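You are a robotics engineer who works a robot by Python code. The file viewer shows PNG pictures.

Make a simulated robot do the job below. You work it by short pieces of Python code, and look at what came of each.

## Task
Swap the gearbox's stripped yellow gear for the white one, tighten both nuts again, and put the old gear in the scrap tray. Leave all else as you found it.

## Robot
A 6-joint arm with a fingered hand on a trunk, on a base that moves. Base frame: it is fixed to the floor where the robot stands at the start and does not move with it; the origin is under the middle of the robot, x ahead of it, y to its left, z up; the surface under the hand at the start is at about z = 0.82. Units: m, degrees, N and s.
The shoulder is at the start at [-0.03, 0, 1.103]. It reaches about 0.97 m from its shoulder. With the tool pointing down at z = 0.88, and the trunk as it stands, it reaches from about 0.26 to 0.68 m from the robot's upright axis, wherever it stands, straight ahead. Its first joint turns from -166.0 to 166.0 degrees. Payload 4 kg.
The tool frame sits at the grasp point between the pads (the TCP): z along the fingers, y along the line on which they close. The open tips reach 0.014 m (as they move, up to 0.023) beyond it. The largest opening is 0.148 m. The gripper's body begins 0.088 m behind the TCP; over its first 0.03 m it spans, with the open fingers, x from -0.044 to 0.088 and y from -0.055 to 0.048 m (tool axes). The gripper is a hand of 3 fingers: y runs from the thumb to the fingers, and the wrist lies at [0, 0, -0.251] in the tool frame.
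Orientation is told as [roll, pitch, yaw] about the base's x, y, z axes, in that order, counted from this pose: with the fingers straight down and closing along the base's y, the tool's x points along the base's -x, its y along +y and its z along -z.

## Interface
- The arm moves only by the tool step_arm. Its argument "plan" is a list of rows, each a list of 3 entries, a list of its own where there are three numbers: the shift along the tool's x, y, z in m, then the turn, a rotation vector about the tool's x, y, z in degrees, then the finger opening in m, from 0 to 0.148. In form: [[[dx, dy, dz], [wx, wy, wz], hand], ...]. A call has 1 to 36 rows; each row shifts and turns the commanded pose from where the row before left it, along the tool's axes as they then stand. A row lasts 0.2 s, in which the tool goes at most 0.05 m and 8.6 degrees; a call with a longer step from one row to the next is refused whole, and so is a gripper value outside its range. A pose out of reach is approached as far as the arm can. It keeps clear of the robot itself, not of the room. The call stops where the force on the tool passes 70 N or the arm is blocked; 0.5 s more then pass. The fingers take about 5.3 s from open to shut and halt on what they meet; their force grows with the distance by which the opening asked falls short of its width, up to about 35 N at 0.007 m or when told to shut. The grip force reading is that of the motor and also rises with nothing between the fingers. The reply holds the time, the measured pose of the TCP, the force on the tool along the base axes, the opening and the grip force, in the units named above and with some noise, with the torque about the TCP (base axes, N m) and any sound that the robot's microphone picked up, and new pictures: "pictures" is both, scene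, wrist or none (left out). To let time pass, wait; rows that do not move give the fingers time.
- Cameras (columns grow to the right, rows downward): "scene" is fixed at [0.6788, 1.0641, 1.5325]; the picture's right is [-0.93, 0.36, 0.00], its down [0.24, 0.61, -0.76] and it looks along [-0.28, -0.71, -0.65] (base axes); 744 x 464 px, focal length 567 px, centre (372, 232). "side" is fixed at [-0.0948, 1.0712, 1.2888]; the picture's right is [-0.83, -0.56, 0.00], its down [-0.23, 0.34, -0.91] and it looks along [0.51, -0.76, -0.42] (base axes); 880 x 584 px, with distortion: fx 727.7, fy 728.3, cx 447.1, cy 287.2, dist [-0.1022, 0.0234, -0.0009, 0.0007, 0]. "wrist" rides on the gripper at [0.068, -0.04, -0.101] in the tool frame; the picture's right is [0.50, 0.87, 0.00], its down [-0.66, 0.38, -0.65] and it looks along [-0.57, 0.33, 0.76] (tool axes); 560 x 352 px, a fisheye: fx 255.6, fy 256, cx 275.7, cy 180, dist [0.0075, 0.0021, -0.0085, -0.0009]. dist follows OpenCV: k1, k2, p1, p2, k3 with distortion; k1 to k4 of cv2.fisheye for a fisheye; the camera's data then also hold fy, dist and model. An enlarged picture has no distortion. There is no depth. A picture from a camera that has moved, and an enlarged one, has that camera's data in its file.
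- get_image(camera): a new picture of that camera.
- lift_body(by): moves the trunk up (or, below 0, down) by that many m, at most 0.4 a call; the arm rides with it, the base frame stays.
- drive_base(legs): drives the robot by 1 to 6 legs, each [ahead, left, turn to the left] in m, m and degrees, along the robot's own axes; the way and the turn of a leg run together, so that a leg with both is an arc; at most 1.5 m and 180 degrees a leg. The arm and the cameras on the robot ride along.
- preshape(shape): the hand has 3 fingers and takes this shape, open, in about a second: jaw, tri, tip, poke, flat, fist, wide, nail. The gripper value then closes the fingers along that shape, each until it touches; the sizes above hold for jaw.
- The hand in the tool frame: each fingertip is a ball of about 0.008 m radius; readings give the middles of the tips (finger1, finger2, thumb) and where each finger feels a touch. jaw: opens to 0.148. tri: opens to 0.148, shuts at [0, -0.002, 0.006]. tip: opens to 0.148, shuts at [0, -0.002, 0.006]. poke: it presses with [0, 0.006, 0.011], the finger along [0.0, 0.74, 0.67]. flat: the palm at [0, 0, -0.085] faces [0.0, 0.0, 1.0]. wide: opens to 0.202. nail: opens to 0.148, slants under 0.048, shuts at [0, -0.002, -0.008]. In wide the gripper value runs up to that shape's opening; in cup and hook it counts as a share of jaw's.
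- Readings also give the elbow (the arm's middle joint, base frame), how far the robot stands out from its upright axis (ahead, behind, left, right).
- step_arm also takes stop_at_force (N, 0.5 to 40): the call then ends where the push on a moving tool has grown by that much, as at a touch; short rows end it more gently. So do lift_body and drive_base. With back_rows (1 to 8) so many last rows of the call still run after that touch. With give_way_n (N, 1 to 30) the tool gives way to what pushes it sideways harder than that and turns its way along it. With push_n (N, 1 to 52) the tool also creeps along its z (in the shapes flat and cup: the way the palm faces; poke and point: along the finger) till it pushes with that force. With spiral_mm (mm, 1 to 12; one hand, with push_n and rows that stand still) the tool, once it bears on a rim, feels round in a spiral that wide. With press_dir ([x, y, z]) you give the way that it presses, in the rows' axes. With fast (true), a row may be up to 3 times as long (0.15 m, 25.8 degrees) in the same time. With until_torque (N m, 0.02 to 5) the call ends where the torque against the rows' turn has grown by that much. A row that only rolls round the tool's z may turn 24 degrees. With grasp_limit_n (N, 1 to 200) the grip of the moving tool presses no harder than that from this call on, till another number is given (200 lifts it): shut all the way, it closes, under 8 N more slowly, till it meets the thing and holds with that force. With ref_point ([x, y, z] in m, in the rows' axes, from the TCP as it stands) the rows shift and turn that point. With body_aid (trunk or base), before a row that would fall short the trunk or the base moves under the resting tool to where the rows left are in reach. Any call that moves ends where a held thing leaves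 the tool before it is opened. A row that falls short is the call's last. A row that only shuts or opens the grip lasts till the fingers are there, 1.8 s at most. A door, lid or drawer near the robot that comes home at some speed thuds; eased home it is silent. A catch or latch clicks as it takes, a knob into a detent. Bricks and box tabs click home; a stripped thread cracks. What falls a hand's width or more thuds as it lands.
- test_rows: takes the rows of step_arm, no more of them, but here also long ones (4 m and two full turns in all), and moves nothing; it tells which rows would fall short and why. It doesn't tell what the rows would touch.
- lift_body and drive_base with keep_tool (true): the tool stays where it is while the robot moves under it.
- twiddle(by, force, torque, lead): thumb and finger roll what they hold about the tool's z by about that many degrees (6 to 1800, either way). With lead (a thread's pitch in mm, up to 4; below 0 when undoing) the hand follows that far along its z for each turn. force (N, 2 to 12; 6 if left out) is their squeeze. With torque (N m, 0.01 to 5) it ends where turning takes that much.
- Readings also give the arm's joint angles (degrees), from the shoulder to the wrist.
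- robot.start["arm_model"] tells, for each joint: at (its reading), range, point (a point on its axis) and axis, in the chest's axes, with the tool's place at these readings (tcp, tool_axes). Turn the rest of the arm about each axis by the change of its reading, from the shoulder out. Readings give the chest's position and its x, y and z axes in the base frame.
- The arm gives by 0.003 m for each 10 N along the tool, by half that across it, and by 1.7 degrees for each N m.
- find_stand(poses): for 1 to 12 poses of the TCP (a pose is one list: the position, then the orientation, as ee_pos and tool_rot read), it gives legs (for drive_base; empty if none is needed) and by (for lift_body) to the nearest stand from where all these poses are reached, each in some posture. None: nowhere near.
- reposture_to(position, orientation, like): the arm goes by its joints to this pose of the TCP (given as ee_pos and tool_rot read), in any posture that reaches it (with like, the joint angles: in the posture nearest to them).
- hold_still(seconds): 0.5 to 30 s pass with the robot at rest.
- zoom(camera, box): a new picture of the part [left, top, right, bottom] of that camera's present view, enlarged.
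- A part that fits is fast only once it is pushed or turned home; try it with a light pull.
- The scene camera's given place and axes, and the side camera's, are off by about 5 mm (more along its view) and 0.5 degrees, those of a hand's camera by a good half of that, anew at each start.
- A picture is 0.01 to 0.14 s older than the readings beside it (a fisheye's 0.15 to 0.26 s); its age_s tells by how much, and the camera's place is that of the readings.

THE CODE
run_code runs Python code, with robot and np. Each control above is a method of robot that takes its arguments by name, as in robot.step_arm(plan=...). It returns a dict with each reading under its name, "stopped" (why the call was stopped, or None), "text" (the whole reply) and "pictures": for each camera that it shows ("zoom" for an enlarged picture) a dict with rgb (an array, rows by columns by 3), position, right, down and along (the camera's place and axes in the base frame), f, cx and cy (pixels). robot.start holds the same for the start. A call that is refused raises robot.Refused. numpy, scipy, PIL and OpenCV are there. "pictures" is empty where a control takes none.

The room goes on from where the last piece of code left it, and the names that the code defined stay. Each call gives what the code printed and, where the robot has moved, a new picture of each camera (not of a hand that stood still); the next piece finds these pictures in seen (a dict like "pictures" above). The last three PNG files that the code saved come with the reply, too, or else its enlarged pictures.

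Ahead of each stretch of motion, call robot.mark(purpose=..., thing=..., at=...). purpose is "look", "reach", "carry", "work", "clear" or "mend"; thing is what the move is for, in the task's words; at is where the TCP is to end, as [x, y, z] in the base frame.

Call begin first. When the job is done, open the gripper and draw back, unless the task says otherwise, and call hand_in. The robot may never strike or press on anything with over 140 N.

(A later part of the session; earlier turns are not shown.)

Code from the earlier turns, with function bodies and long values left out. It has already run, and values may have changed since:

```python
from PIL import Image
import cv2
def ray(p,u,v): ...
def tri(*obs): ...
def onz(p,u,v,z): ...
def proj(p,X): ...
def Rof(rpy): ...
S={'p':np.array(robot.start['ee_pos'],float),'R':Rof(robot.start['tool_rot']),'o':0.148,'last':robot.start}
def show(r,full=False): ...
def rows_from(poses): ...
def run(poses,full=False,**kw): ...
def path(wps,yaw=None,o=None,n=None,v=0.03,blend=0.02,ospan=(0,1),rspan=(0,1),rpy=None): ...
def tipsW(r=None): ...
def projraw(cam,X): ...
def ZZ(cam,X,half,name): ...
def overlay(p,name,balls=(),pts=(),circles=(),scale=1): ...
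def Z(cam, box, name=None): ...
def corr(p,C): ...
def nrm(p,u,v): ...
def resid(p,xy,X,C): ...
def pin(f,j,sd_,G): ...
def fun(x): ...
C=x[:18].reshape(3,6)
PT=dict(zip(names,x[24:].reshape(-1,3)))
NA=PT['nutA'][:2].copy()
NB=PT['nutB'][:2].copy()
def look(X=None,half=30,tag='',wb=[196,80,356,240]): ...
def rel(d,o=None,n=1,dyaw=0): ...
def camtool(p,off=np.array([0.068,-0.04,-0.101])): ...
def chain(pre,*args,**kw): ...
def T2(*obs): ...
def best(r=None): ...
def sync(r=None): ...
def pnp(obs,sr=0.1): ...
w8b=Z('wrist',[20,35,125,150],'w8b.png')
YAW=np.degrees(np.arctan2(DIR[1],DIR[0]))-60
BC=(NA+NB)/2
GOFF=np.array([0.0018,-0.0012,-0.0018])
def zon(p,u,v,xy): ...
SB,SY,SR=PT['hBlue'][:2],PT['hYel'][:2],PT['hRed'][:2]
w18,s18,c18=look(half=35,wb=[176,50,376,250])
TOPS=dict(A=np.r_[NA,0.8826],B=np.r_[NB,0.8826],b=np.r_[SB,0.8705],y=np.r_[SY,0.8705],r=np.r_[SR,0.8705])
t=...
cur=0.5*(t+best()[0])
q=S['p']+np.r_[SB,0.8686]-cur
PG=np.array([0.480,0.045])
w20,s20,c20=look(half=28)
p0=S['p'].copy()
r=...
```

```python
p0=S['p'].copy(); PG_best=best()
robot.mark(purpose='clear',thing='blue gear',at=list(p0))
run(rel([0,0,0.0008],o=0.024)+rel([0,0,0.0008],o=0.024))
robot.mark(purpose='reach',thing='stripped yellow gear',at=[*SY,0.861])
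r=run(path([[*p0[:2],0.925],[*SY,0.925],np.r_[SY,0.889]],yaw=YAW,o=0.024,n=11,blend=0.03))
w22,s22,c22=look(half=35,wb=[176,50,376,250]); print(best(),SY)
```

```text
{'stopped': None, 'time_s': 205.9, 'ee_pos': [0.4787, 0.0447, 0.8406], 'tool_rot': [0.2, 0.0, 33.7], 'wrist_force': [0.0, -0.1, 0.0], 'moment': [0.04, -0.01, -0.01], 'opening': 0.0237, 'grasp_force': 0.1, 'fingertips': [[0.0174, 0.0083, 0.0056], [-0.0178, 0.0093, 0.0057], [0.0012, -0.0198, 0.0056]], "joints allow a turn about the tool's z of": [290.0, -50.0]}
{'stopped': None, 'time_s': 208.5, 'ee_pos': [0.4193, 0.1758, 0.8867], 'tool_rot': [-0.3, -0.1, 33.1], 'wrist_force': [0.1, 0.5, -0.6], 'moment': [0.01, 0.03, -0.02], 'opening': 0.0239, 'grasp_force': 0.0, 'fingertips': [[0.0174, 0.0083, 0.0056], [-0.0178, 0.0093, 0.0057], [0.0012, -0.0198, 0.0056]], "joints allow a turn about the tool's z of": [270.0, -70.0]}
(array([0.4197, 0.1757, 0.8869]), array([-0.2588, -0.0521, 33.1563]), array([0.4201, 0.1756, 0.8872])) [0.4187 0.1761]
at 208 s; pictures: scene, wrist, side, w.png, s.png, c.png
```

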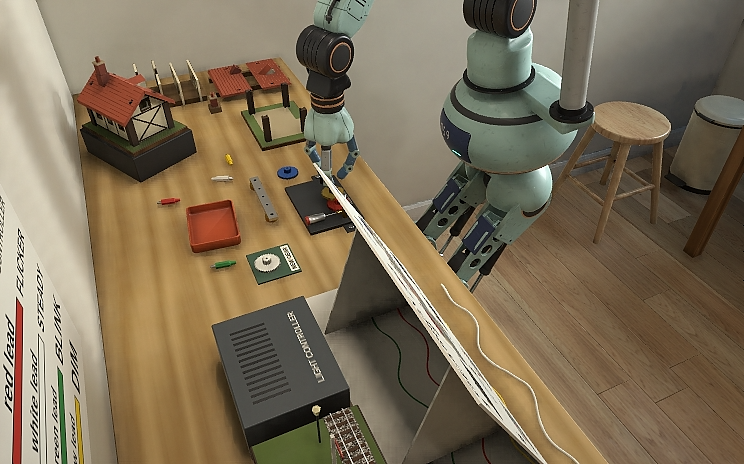

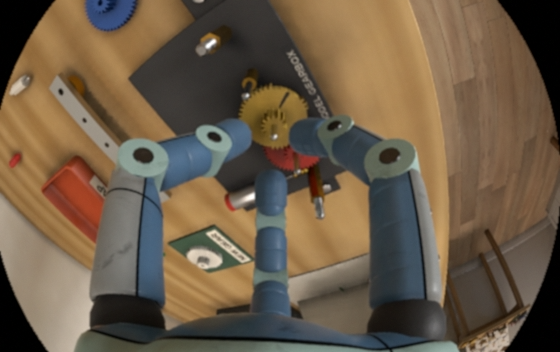

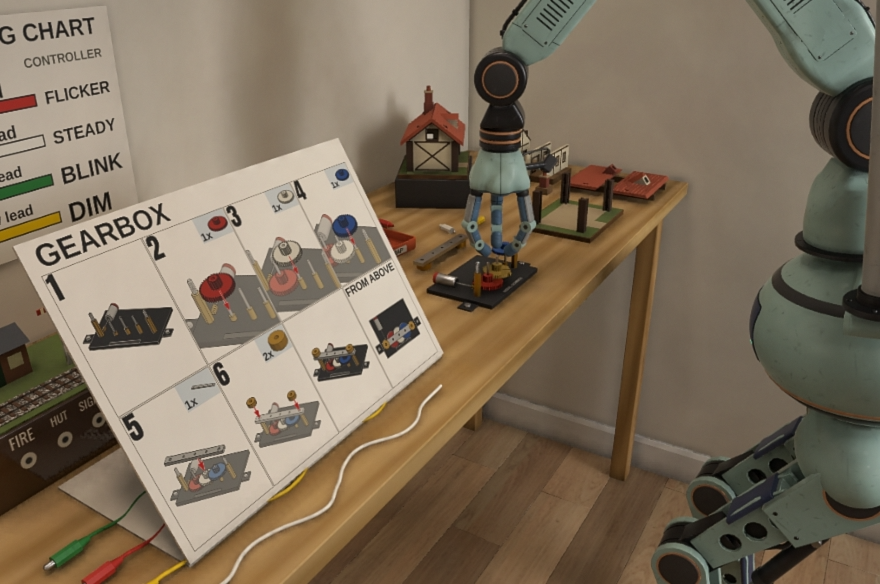

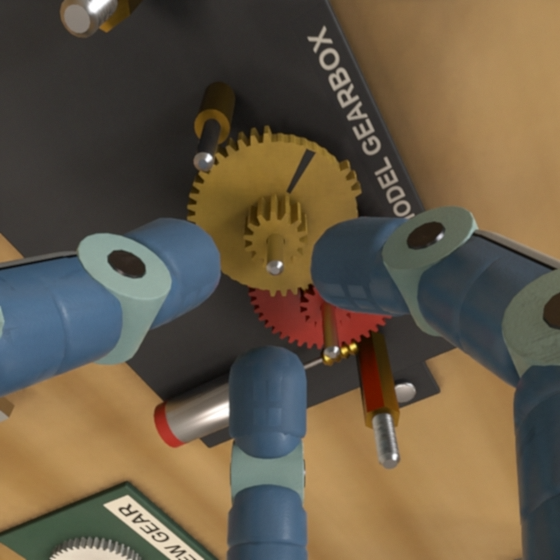

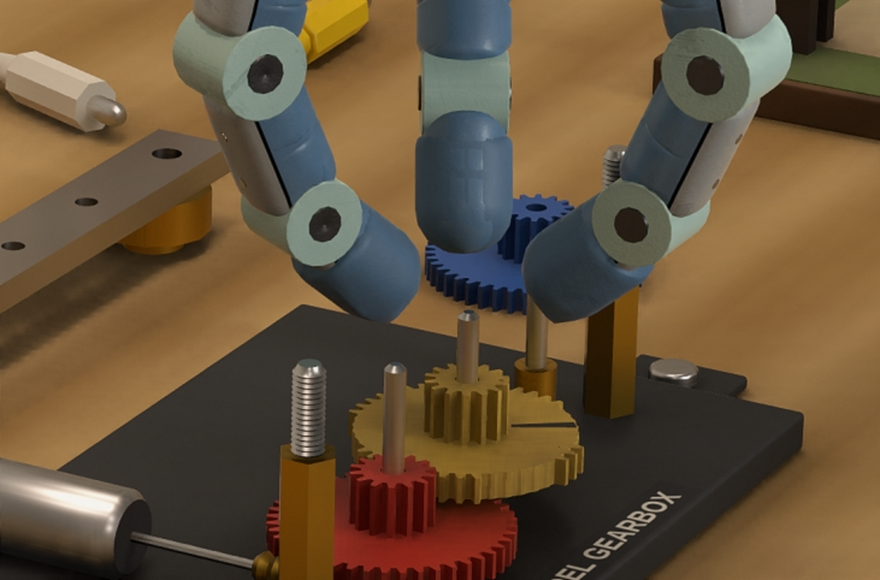

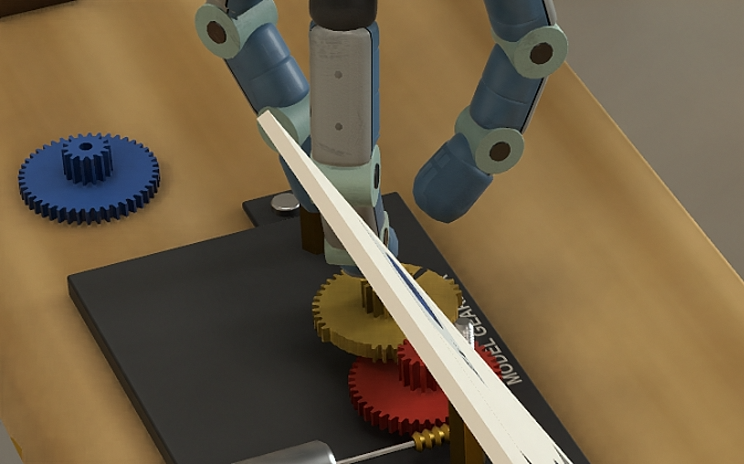

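```python
PG3=T2((s22,536,208),(c22,86.5,146.5)); print('blue parked',PG3)
GOFF=np.array([0.0022,-0.0010,-0.0035])
t=pnp([(w22,74,19,TOPS['A']),(w22,203,162,TOPS['b']),(w22,275,269,TOPS['y']),(w22,332,359,TOPS['r']),(w22,389,462,TOPS['B'])])+GOFF; print(t)
b=best(); cur=0.5*(t+b[0]); q=S['p']+np.r_[SY,0.8606]-cur
S['R']=Rof(b[1]); Ry=Rof([0,0,YAW])
r=run([(q+[0,0,dz],Ry,0.024) for dz in (0.023,0.018,0.013,0.008,0.004,0.002,0.001,0)],stop_at_force=2)
if best()[0][2]<0.863:
    r=run(rel([0,0,0],o=0.0),grasp_limit_n=6)
w23,s23,c23=look(half=28); print(best(),SY)
```

```text
blue parked (array([0.4796, 0.0443, 0.8353]), [0.0, 0.0])
 pnp shift [-0.2922  1.6713  1.1167] res [ 0.15 -0.14 -0.21  0.46 -0.02  0.24 -0.07 -1.1   0.18  0.59]
[0.4204 0.1768 0.8866]
{'stopped': None, 'time_s': 210.4, 'ee_pos': [0.4192, 0.1756, 0.8605], 'tool_rot': [-0.2, 0.0, 33.8], 'wrist_force': [-0.7, 0.4, 0.1], 'moment': [-0.01, 0.0, 0.03], 'opening': 0.0239, 'grasp_force': 0.1, 'fingertips': [[0.0174, 0.0083, 0.0056], [-0.0178, 0.0093, 0.0057], [0.0012, -0.0198, 0.0056]], "joints allow a turn about the tool's z of": [270.0, -70.0]}
{'stopped': None, 'time_s': 211.7, 'ee_pos': [0.4192, 0.1757, 0.8606], 'tool_rot': [-0.3, 0.0, 33.8], 'wrist_force': [1.2, -0.8, 0.4], 'mean force': [0.23, 0.13, -0.04], 'moment': [0.04, 0.0, 0.0], 'opening': 0.0087, 'grasp_force': 4.4, 'fingertips': [[0.0104, 0.006, 0.0056], [-0.0115, 0.0072, 0.0057], [0.0, -0.0107, 0.0057]], 'touch': [[0.0042, 0.0034, 0.0059], [-0.0079, 0.0052, 0.0064], [-0.0013, -0.005, 0.0065]], "joints allow a turn about the tool's z of": [270.0, -70.0]}
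(array([0.4186, 0.1758, 0.861 ]), array([-0.2725, -0.0227, 33.7552]), array([0.4181, 0.1759, 0.8615])) [0.4187 0.1761]
at 212 s; pictures: scene, wrist, side, w.png, s.png, c.png
```

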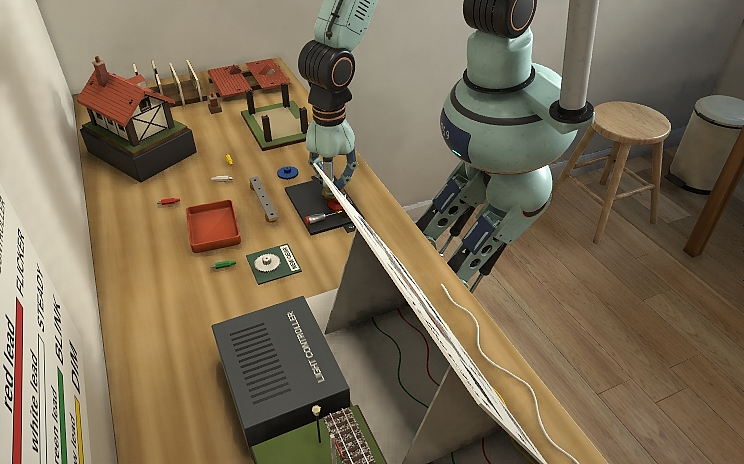

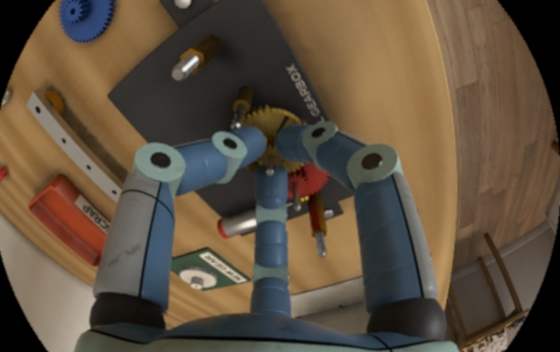

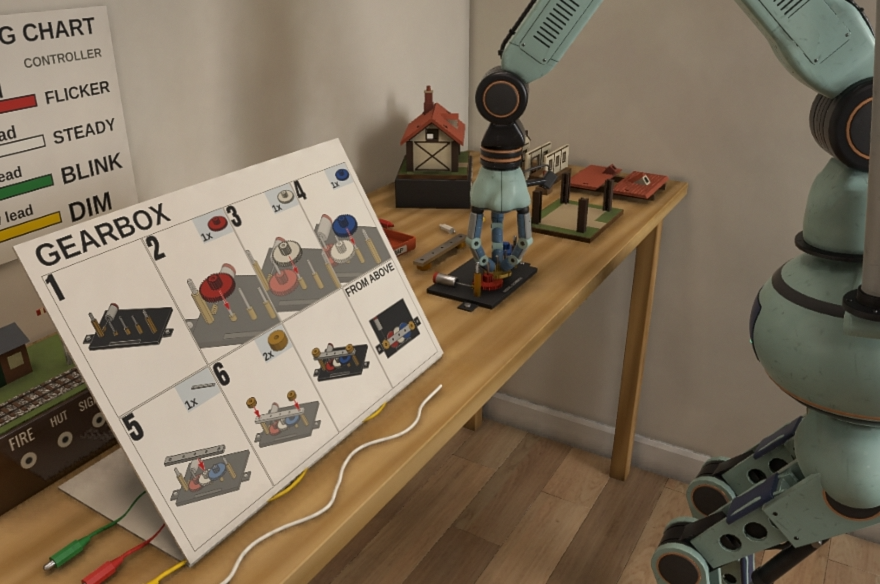

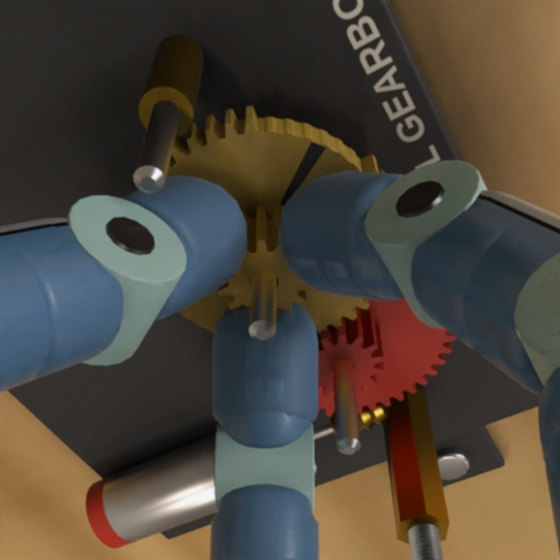

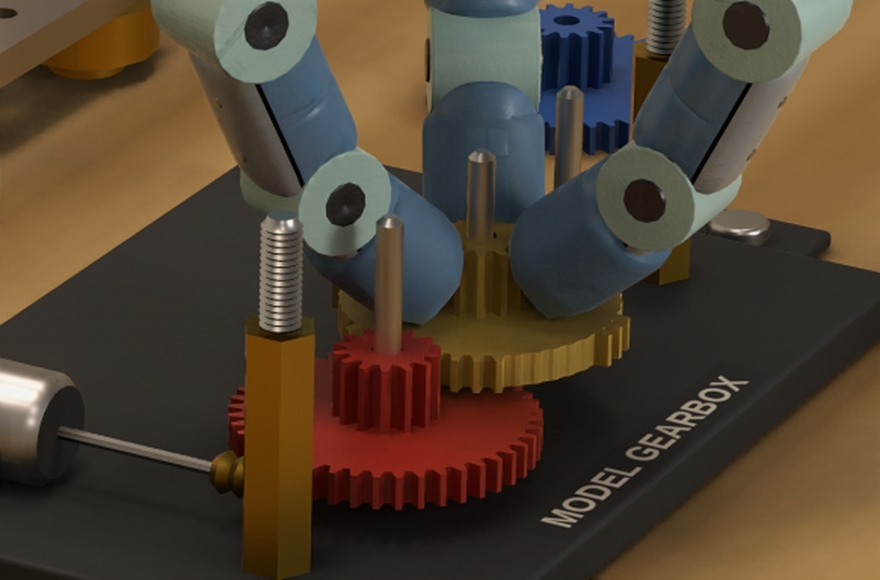

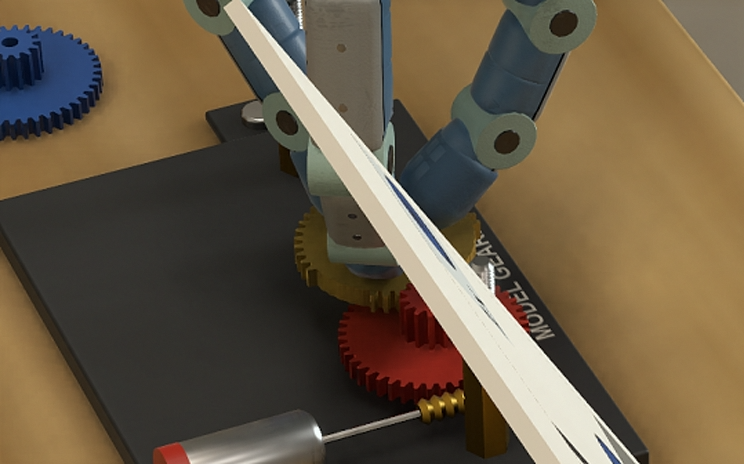

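```python
robot.mark(purpose='carry',thing='stripped yellow gear',at=[0.660,0.176,0.844])
p0=S['p'].copy()
r=run([(p0+[0,0,dz],S['R'],0.0) for dz in (0.001,0.003,0.007,0.012,0.017,0.022,0.027,0.032)],stop_at_force=5)
w24,s24,c24=look(half=28); print(best(),SY)
t1=ZZ('scene',[0.66,0.176,0.83],36,'c.png')
t2=ZZ('side',[0.63,0.15,0.83],30,'t2.png')
print(robot.test_rows(plan=rows_from(path([[*p0[:2],0.93],[0.660,0.176,0.92],[0.660,0.176,0.843]],n=12,blend=0.03)))['text'])
```

```text
{'stopped': None, 'time_s': 213.7, 'ee_pos': [0.4182, 0.1757, 0.894], 'tool_rot': [0.1, 0.3, 33.6], 'wrist_force': [-0.4, -0.1, 0.1], 'moment': [0.01, -0.01, 0.03], 'opening': 0.0094, 'grasp_force': 4.5, 'fingertips': [[0.011, 0.0065, 0.0054], [-0.0115, 0.0072, 0.0057], [0.0, -0.0107, 0.0057]], 'touch': [[0.0048, 0.0041, 0.006], [-0.0062, 0.0042, 0.0063], [-0.0008, -0.0051, 0.0059]], "joints allow a turn about the tool's z of": [270.0, -70.0]}
(array([0.4184, 0.1753, 0.8936]), array([ 0.125 ,  0.2129, 33.6118]), array([0.4186, 0.1749, 0.8932])) [0.4187 0.1761]
every row is in reach
fingertips at the last pose, as now bent (base frame): [[0.648, 0.176, 0.837], [0.667, 0.19, 0.836], [0.667, 0.168, 0.836]]
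at 214 s; pictures: scene, wrist, side, s.png, c.png, t2.png
```

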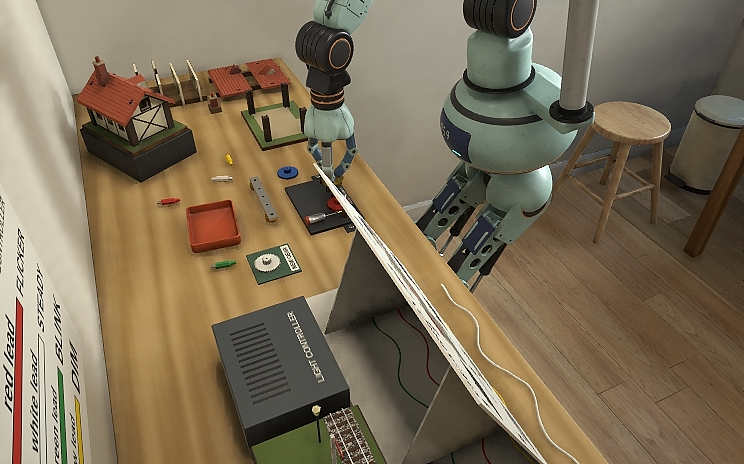

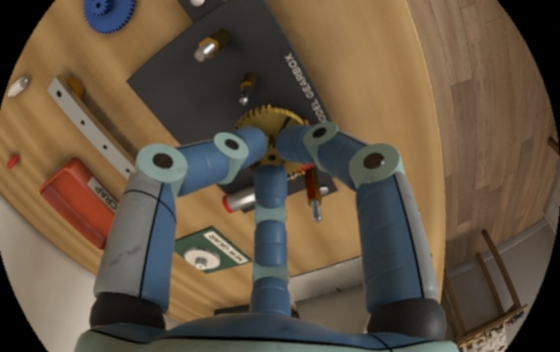

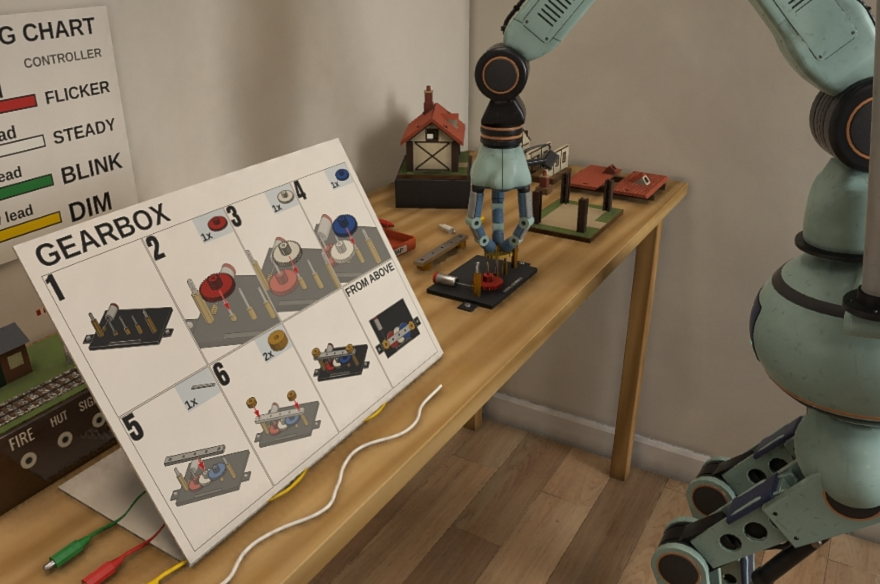

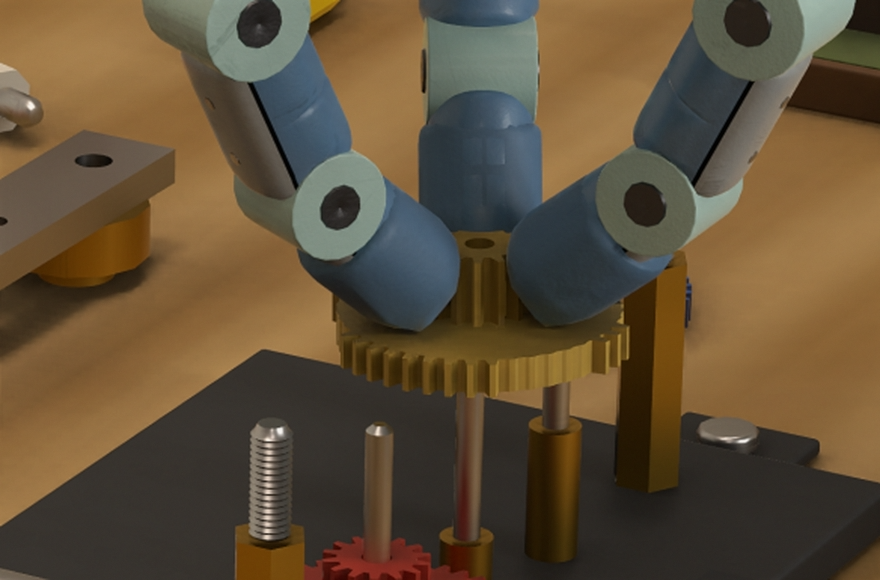

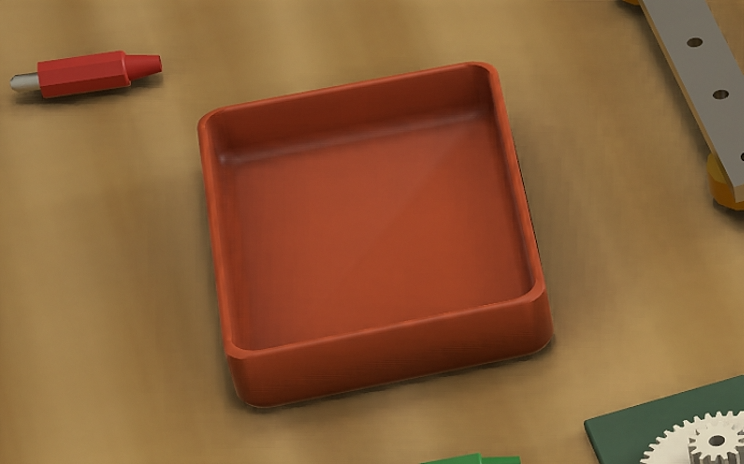

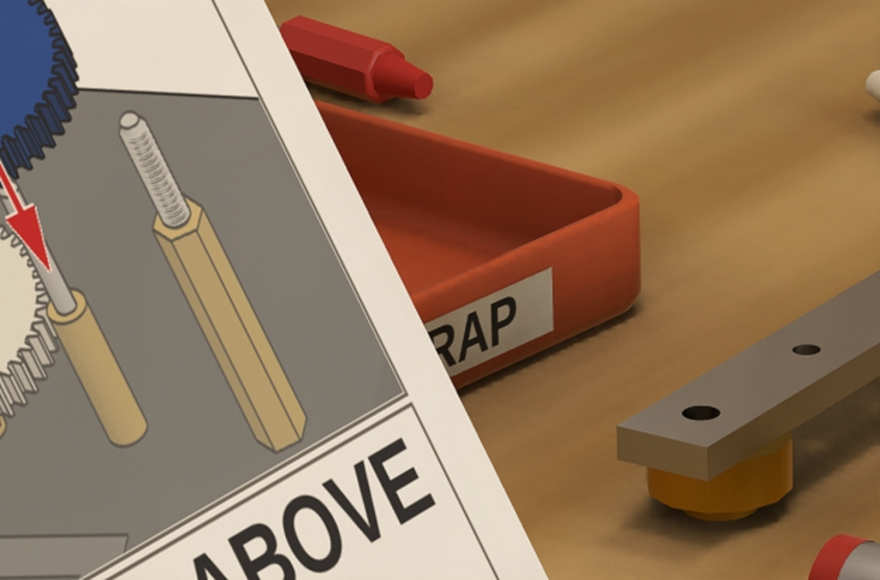

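```python
k=T2((t1,490,66),(t2,630,190)); print(k)
cs=[onz(corr(t1,C),u,v,k[0][2]) for u,v in ((197,114),(493,60),(546,297),(229,358))]; print(cs); TC=np.mean(cs,0)[:2]; print(TC)
p0=S['p'].copy()
pl=path([[*p0[:2],0.93],[*TC,0.92],[*TC,0.852]],n=14,blend=0.035)
tx=robot.test_rows(plan=rows_from(pl))['text']; print(tx)
if 'every row' in tx:
    robot.mark(purpose='carry',thing='stripped yellow gear',at=[*TC,0.844])
    r=run(pl)
    if not r['stopped']: r=run(rel([0,0,-0.012],n=7),stop_at_force=2)
print(best())
g1=ZZ('side',[*SR,0.85],14,'g1.png'); g2=ZZ('scene',[*BC,0.85],20,'g2.png'); t1=ZZ('scene',[0.66,0.176,0.84],36,'c.png')
```

```text
(array([0.615 , 0.1256, 0.8434]), [0.6, 0.6])
[array([0.7027, 0.1187, 0.8434]), array([0.6137, 0.1238, 0.8434]), array([0.6204, 0.241 , 0.8434]), array([0.7086, 0.2351, 0.8434])]
[0.6613 0.1797]
every row is in reach
fingertips at the last pose, as now bent (base frame): [[0.649, 0.179, 0.846], [0.668, 0.193, 0.845], [0.668, 0.171, 0.845]]
{'stopped': None, 'time_s': 216.9, 'ee_pos': [0.6597, 0.1791, 0.8512], 'tool_rot': [0.1, 0.3, 33.6], 'wrist_force': [-0.1, 0.6, 0.0], 'moment': [0.0, 0.02, -0.02], 'opening': 0.0084, 'grasp_force': 4.5, 'fingertips': [[0.0111, 0.0055, 0.0062], [-0.0115, 0.0072, 0.0057], [-0.0001, -0.0117, 0.0058]], 'touch': [[0.0053, 0.0051, 0.0051], [-0.0056, 0.005, 0.0061], [0.0004, -0.0049, 0.0053]], "joints allow a turn about the tool's z of": [280.0, -60.0]}
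{'stopped': "stopped in row 6: the force on the tool changed by as much as was asked; the commanded pose now lies on the row's line, as far along as the tool got", 'time_s': 218.6, 'ee_pos': [0.6618, 0.18, 0.8426], 'tool_rot': [0.1, 0.3, 33.6], 'wrist_force': [0.2, 0.9, 0.3], 'moment': [0.02, -0.01, 0.01], 'opening': 0.0096, 'grasp_force': 5.4, 'fingertips': [[0.0115, 0.0061, 0.0047], [-0.0115, 0.0072, 0.0057], [-0.0001, -0.011, 0.0049]], 'touch': [[0.005, 0.0048, 0.0056], [-0.0066, 0.0048, 0.0069], [-0.0018, -0.0049, 0.0052]], "joints allow a turn about the tool's z of": [280.0, -60.0], 'stopped in row 6': "the force on the tool changed by as much as was asked; the commanded pose now lies on the row's line, as far along as the tool got"}
(array([0.6626, 0.1802, 0.8431]), array([ 0.1174,  0.2207, 33.6498]), array([0.6633, 0.1804, 0.8435]))
at 219 s; pictures: scene, wrist, side, g1.png, g2.png, c.png
```

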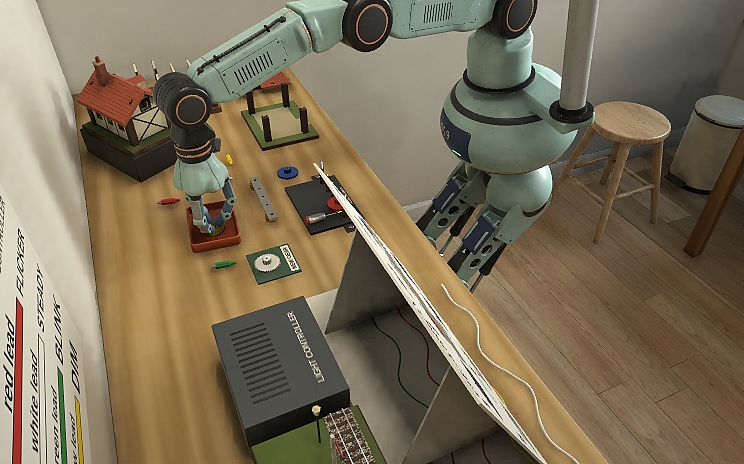

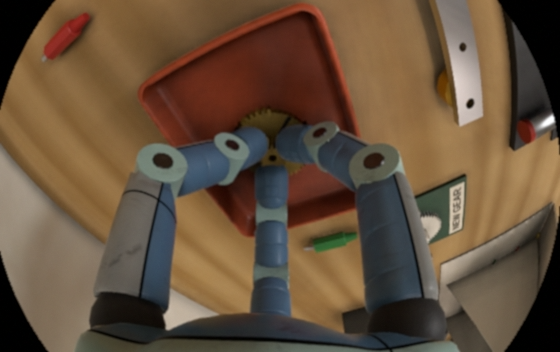

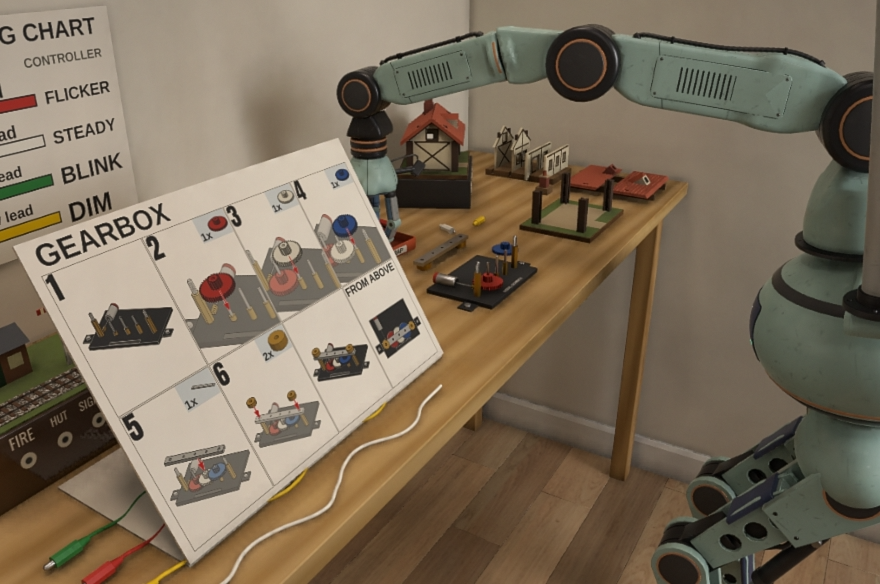

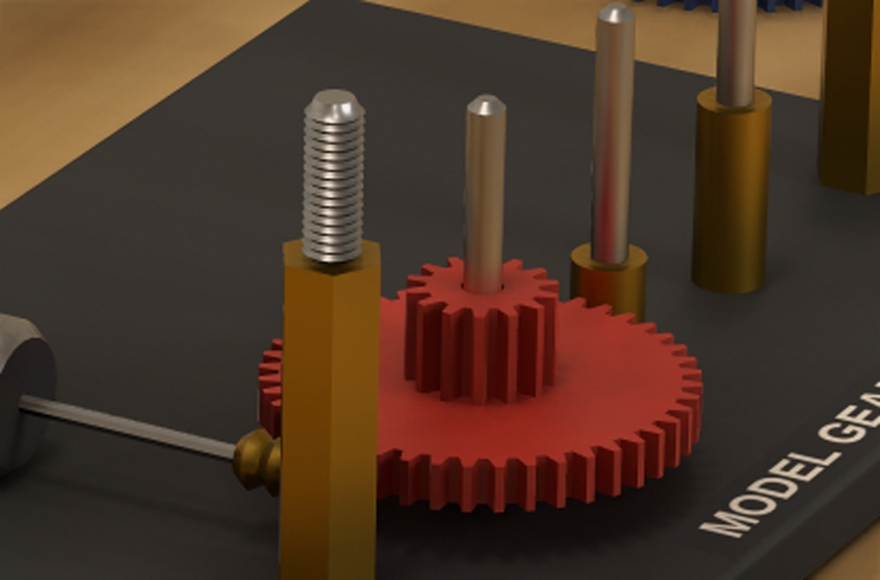

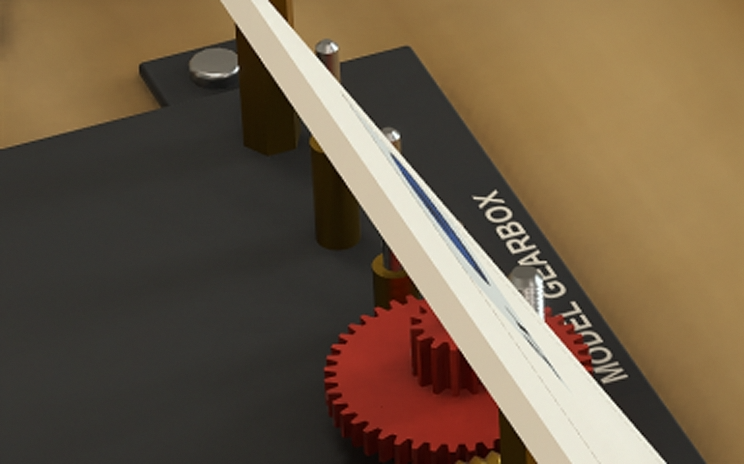

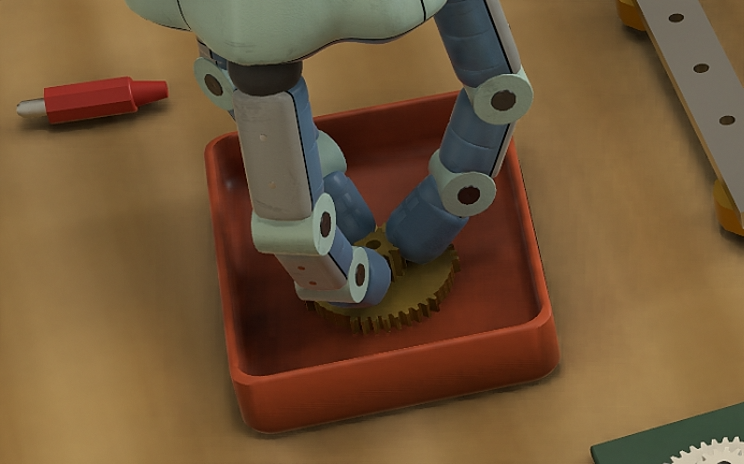

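```python
def topview(p,c,z,half=0.028,n=560,raw=False):
    q=p if raw else corr(p,C)
    g=np.linspace(-half,half,n); X,Y=np.meshgrid(g,-g)
    P=np.stack([X+c[0],Y+c[1],np.full_like(X,z)],-1)-q['position']
    d=P@q['along']; u=q['cx']+q['f']*(P@q['right'])/d; v=q['cy']+q['f']*(P@q['down'])/d
    return cv2.remap(q['rgb'],u.astype(np.float32),v.astype(np.float32),cv2.INTER_CUBIC)
def gear_outline(N,ph,ro,rr):
    out=[]
    for k in range(N):
        a=np.radians(ph)+2*np.pi*k/N
        for r_,w in ((rr,-0.0009),(ro,-0.0004),(ro,0.0004),(rr,0.0009)):
            out.append([r_*np.cos(a)-w*np.sin(a),r_*np.sin(a)+w*np.cos(a)])
    return np.array(out)
def draw_top(im,pts,half,col=(0,255,0)):
    n=im.shape[0]; q=np.c_[(pts[:,0]/half+1)/2*(n-1),(1-pts[:,1]/half)/2*(n-1)]
    cv2.polylines(im,[(q*16).astype(np.int32)],True,col,1,cv2.LINE_AA,4)
WG=PT['white'].copy()
cw=ZZ('scene',WG-[0,0,0.008],18,'cw.png')
im1=topview(g1,SR,0.8493,half=0.012); im2=topview(cw,WG[:2],WG[2]-0.0105); im3=topview(w8b,WG[:2],WG[2]-0.0105)
im4=topview(w20,SR,0.8493,half=0.012)
Image.fromarray(np.hstack([im1,im4])).save('a.png'); Image.fromarray(np.hstack([im2,im3])).save('b.png')
```

```text
at 219 s; pictures: cw.png, a.png, b.png
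```

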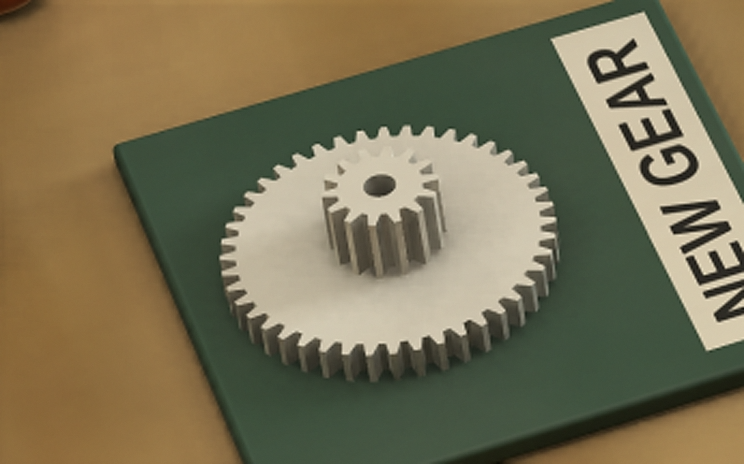

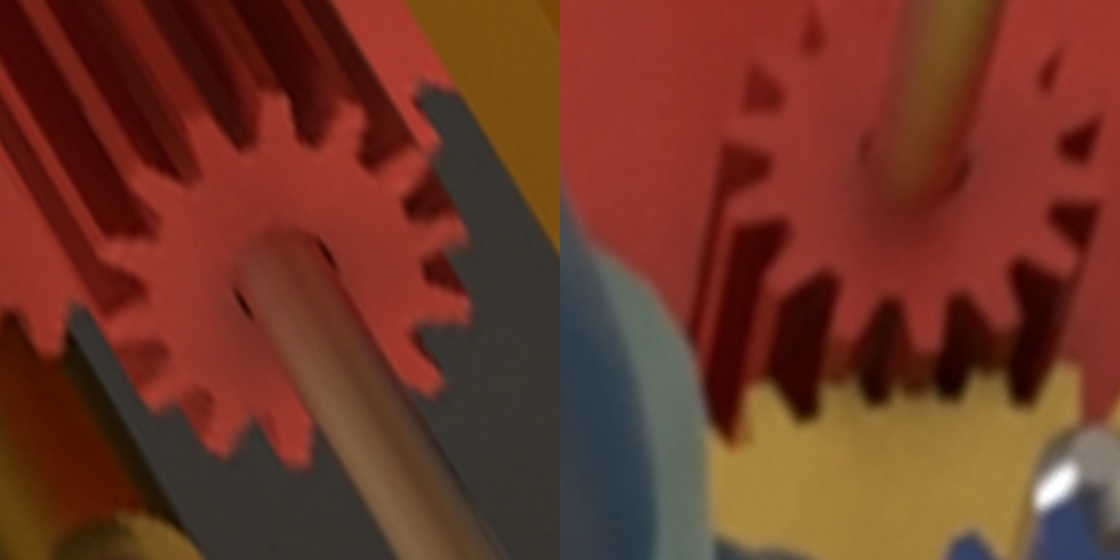

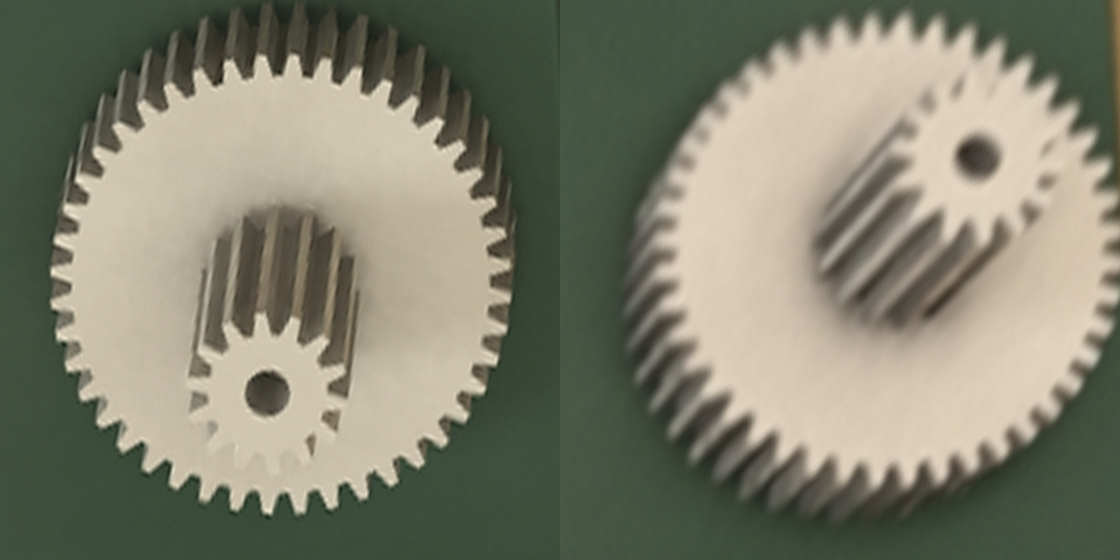

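```python
from scipy.optimize import minimize
from scipy.ndimage import map_coordinates
def harm(q,gray,c,z,N,rads,arc=(0,360)):
    a=np.radians(np.linspace(arc[0],arc[1],int((arc[1]-arc[0])*3),endpoint=False)); s=0
    for r_ in rads:
        P=np.c_[c[0]+r_*np.cos(a),c[1]+r_*np.sin(a),np.full_like(a,z)]-q['position']; d=P@q['along']
        v=map_coordinates(gray,[q['cy']+q['f']*(P@q['down'])/d,q['cx']+q['f']*(P@q['right'])/d],order=1,mode='nearest')
        s=s+np.mean((v-v.mean())*np.exp(1j*N*a))
    return s/len(rads)
def phase(p,c,z,N,arc=(0,360),opt=True,ch=None):
    q=corr(p,C); gray=p['rgb'].astype(float).mean(2) if ch is None else p['rgb'][...,ch].astype(float)
    rads=np.array([-0.0005,0,0.0005])+N*0.0005
    if opt:
        s=minimize(lambda x:-abs(harm(q,gray,np.array(c)+x*1e-3,z,N,rads,arc)),[0,0],method='Nelder-Mead',options=dict(initial_simplex=[[0,0],[.3,0],[0,.3]],xatol=0.005))
        c=np.array(c)+s.x*1e-3
    h=harm(q,gray,c,z,N,rads,arc)
    return round(np.degrees(np.angle(h))/N%(360/N),2),round(abs(h),1),np.array(c)
for N in (43,44,45): print(N,phase(cw,WG[:2]+[0,-0.0005],WG[2]-0.0105,N))
print('white pinion',phase(cw,WG[:2],WG[2],14))
for N in (13,14,15): print(N,phase(g1,SR,0.8493,N,ch=0))
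print('red wrist',phase(w20,SR+[0.003,0.005],0.8493,14,ch=0))
cb=ZZ('scene',PG3[0]-[0,0,0.008],18,'cb.png')
print('blue wheel',phase(cb,PG3[0][:2],PG3[0][2]-0.0103,44,ch=2),phase(cb,PG3[0][:2],PG3[0][2]-0.0103,44,arc=(10,160),ch=2,opt=False), phase(cb,PG3[0][:2],PG3[0][2]-0.0103,44,arc=(180,360),ch=0,opt=False))
```

```text
43 (np.float64(4.92), np.float64(22.6), array([0.5887, 0.3131]))
44 (np.float64(4.91), np.float64(35.6), array([0.5879, 0.313 ]))
45 (np.float64(1.11), np.float64(20.3), array([0.5887, 0.3132]))
white pinion (np.float64(17.5), np.float64(21.0), array([0.5879, 0.3134]))
13 (np.float64(13.66), np.float64(14.1), array([0.4177, 0.2059]))
14 (np.float64(16.24), np.float64(20.3), array([0.4172, 0.2053]))
15 (np.float64(22.96), np.float64(12.5), array([0.4176, 0.2045]))
red wrist (np.float64(17.36), np.float64(13.8), array([0.4202, 0.2105]))
blue wheel (np.float64(0.84), np.float64(17.8), array([0.4798, 0.0438])) (np.float64(0.31), np.float64(16.1), array([0.4796, 0.0443])) (np.float64(5.73), np.float64(10.3), array([0.4796, 0.0443]))
at 219 s; pictures: cb.png
```

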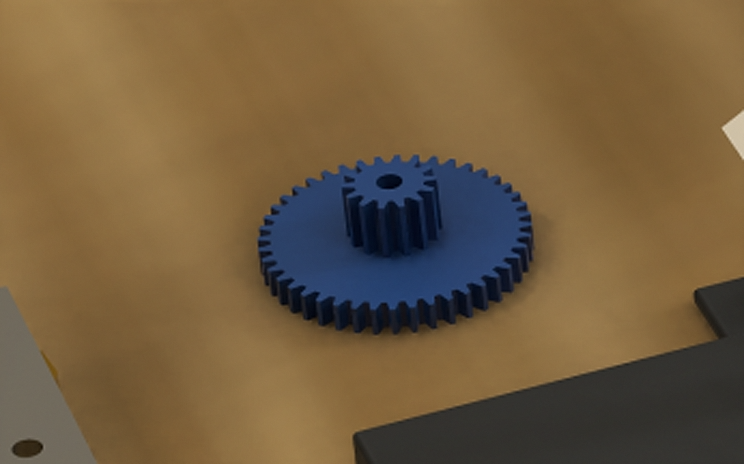

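```python
p0=S['p'].copy()
robot.mark(purpose='clear',thing='stripped yellow gear',at=list(p0))
run(rel([0,0,0.001],o=0.022)+rel([0,0,0.001],o=0.022))
robot.mark(purpose='reach',thing='white gear',at=[*WG[:2],0.843])
pl=path([[*p0[:2],0.895],[*WG[:2],0.895],[*WG[:2],0.864]],yaw=YAW-2.7,o=0.026,n=11,blend=0.025,ospan=(0.25,1))
tx=robot.test_rows(plan=rows_from(pl))['text']; print(tx)
if 'every row' in tx: r=run(pl)
w25=Z('wrist',[196,60,356,220],'w.png'); c25=ZZ('scene',WG+[0,0,0.008],28,'c.png'); print(best(),WG)
```

```text
{'stopped': None, 'time_s': 219.5, 'ee_pos': [0.6618, 0.1809, 0.8459], 'tool_rot': [0.1, 0.3, 33.6], 'wrist_force': [0.8, 0.6, 0.3], 'moment': [0.0, -0.01, -0.02], 'opening': 0.0225, 'grasp_force': 0.3, 'fingertips': [[0.0156, 0.0091, 0.0052], [-0.0172, 0.0099, 0.0062], [-0.0003, -0.0189, 0.006]], "joints allow a turn about the tool's z of": [280.0, -60.0]}
every row is in reach
fingertips at the last pose, as now bent (base frame): [[0.568, 0.313, 0.86], [0.596, 0.331, 0.859], [0.596, 0.297, 0.859]]
{'stopped': None, 'time_s': 222.1, 'ee_pos': [0.5874, 0.3138, 0.8664], 'tool_rot': [-0.1, -0.2, 31.1], 'wrist_force': [0.4, -0.3, 0.0], 'moment': [-0.04, 0.02, 0.0], 'opening': 0.0272, 'grasp_force': 0.0, 'fingertips': [[0.0179, 0.0099, 0.0054], [-0.0181, 0.0105, 0.0062], [-0.0003, -0.0216, 0.0063]], "joints allow a turn about the tool's z of": [260.0, -80.0]}
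(array([0.5879, 0.314 , 0.8656]), array([-0.1145, -0.244 , 31.0474]), array([0.5884, 0.3142, 0.8648])) [0.5878 0.3134 0.8398]
at 222 s; pictures: scene, wrist, side, w.png, c.png
```

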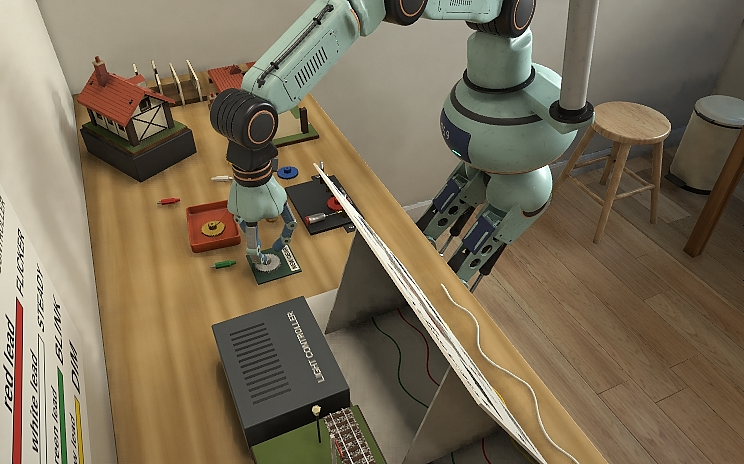

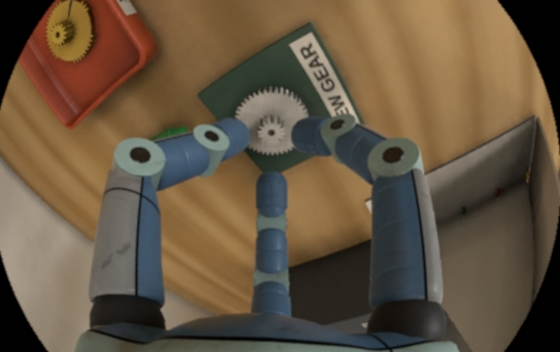

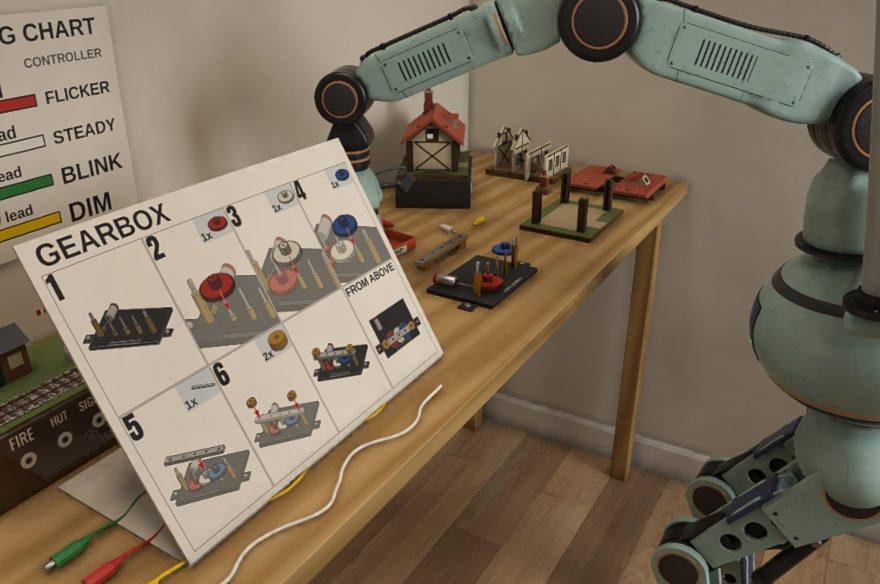

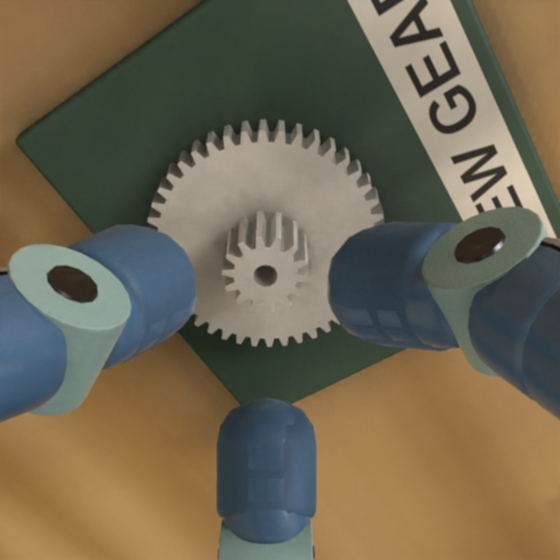

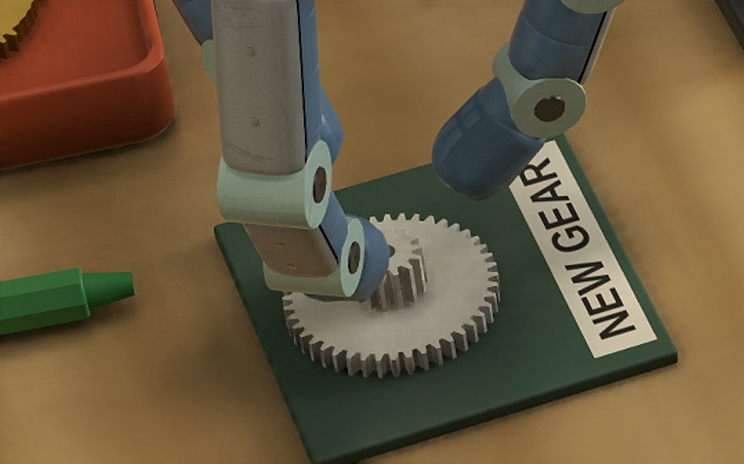

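```python
def camR(p): return np.array([p['right'],p['down'],p['along']]).T
q20=corr(w20,C); Gc=camR(q20).T@(onz(q20,261.5,278,0.8907)-q20['position']); print(Gc)
q=corr(w25,C); Xg=onz(q,265.5,275.5,0.8392); Hh=q['position']+camR(q)@Gc; d=Xg-Hh; print(Xg,Hh,d)
d2=np.r_[WG[:2],0.8428]-best()[0]; print(d2)
d=0.5*(d+d2); qq=S['p']+d
r=run([(qq+[0,0,dz],S['R'],0.023) for dz in (0.017,0.012,0.007,0.0035,0.0015,0.0005,-0.0005)],stop_at_force=2)
print(best())
w26=Z('wrist',[196,80,356,240],'w.png'); c26=ZZ('scene',WG,24,'c.png')
```

```text
[-0.0029 -0.0124  0.1349]
[0.5891 0.3128 0.8392] [0.5904 0.3146 0.8601] [-0.0013 -0.0018 -0.0209]
[-0.0001 -0.0006 -0.0228]
{'stopped': "stopped in row 7: the force on the tool changed by as much as was asked; the commanded pose now lies on the row's line, as far along as the tool got", 'time_s': 224.0, 'ee_pos': [0.5871, 0.3118, 0.8441], 'tool_rot': [-0.1, -0.2, 31.1], 'wrist_force': [0.4, -0.7, 0.2], 'moment': [0.04, -0.02, 0.01], 'opening': 0.0229, 'grasp_force': 0.1, 'fingertips': [[0.017, 0.01, 0.0054], [-0.0161, 0.0102, 0.0056], [0.0, -0.0191, 0.006]], "joints allow a turn about the tool's z of": [260.0, -80.0], 'stopped in row 7': "the force on the tool changed by as much as was asked; the commanded pose now lies on the row's line, as far along as the tool got"}
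(array([0.5878, 0.3122, 0.844 ]), array([-0.0528, -0.2043, 31.0571]), array([0.5886, 0.3126, 0.8439]))
at 224 s; pictures: scene, wrist, side, w.png, c.png
```

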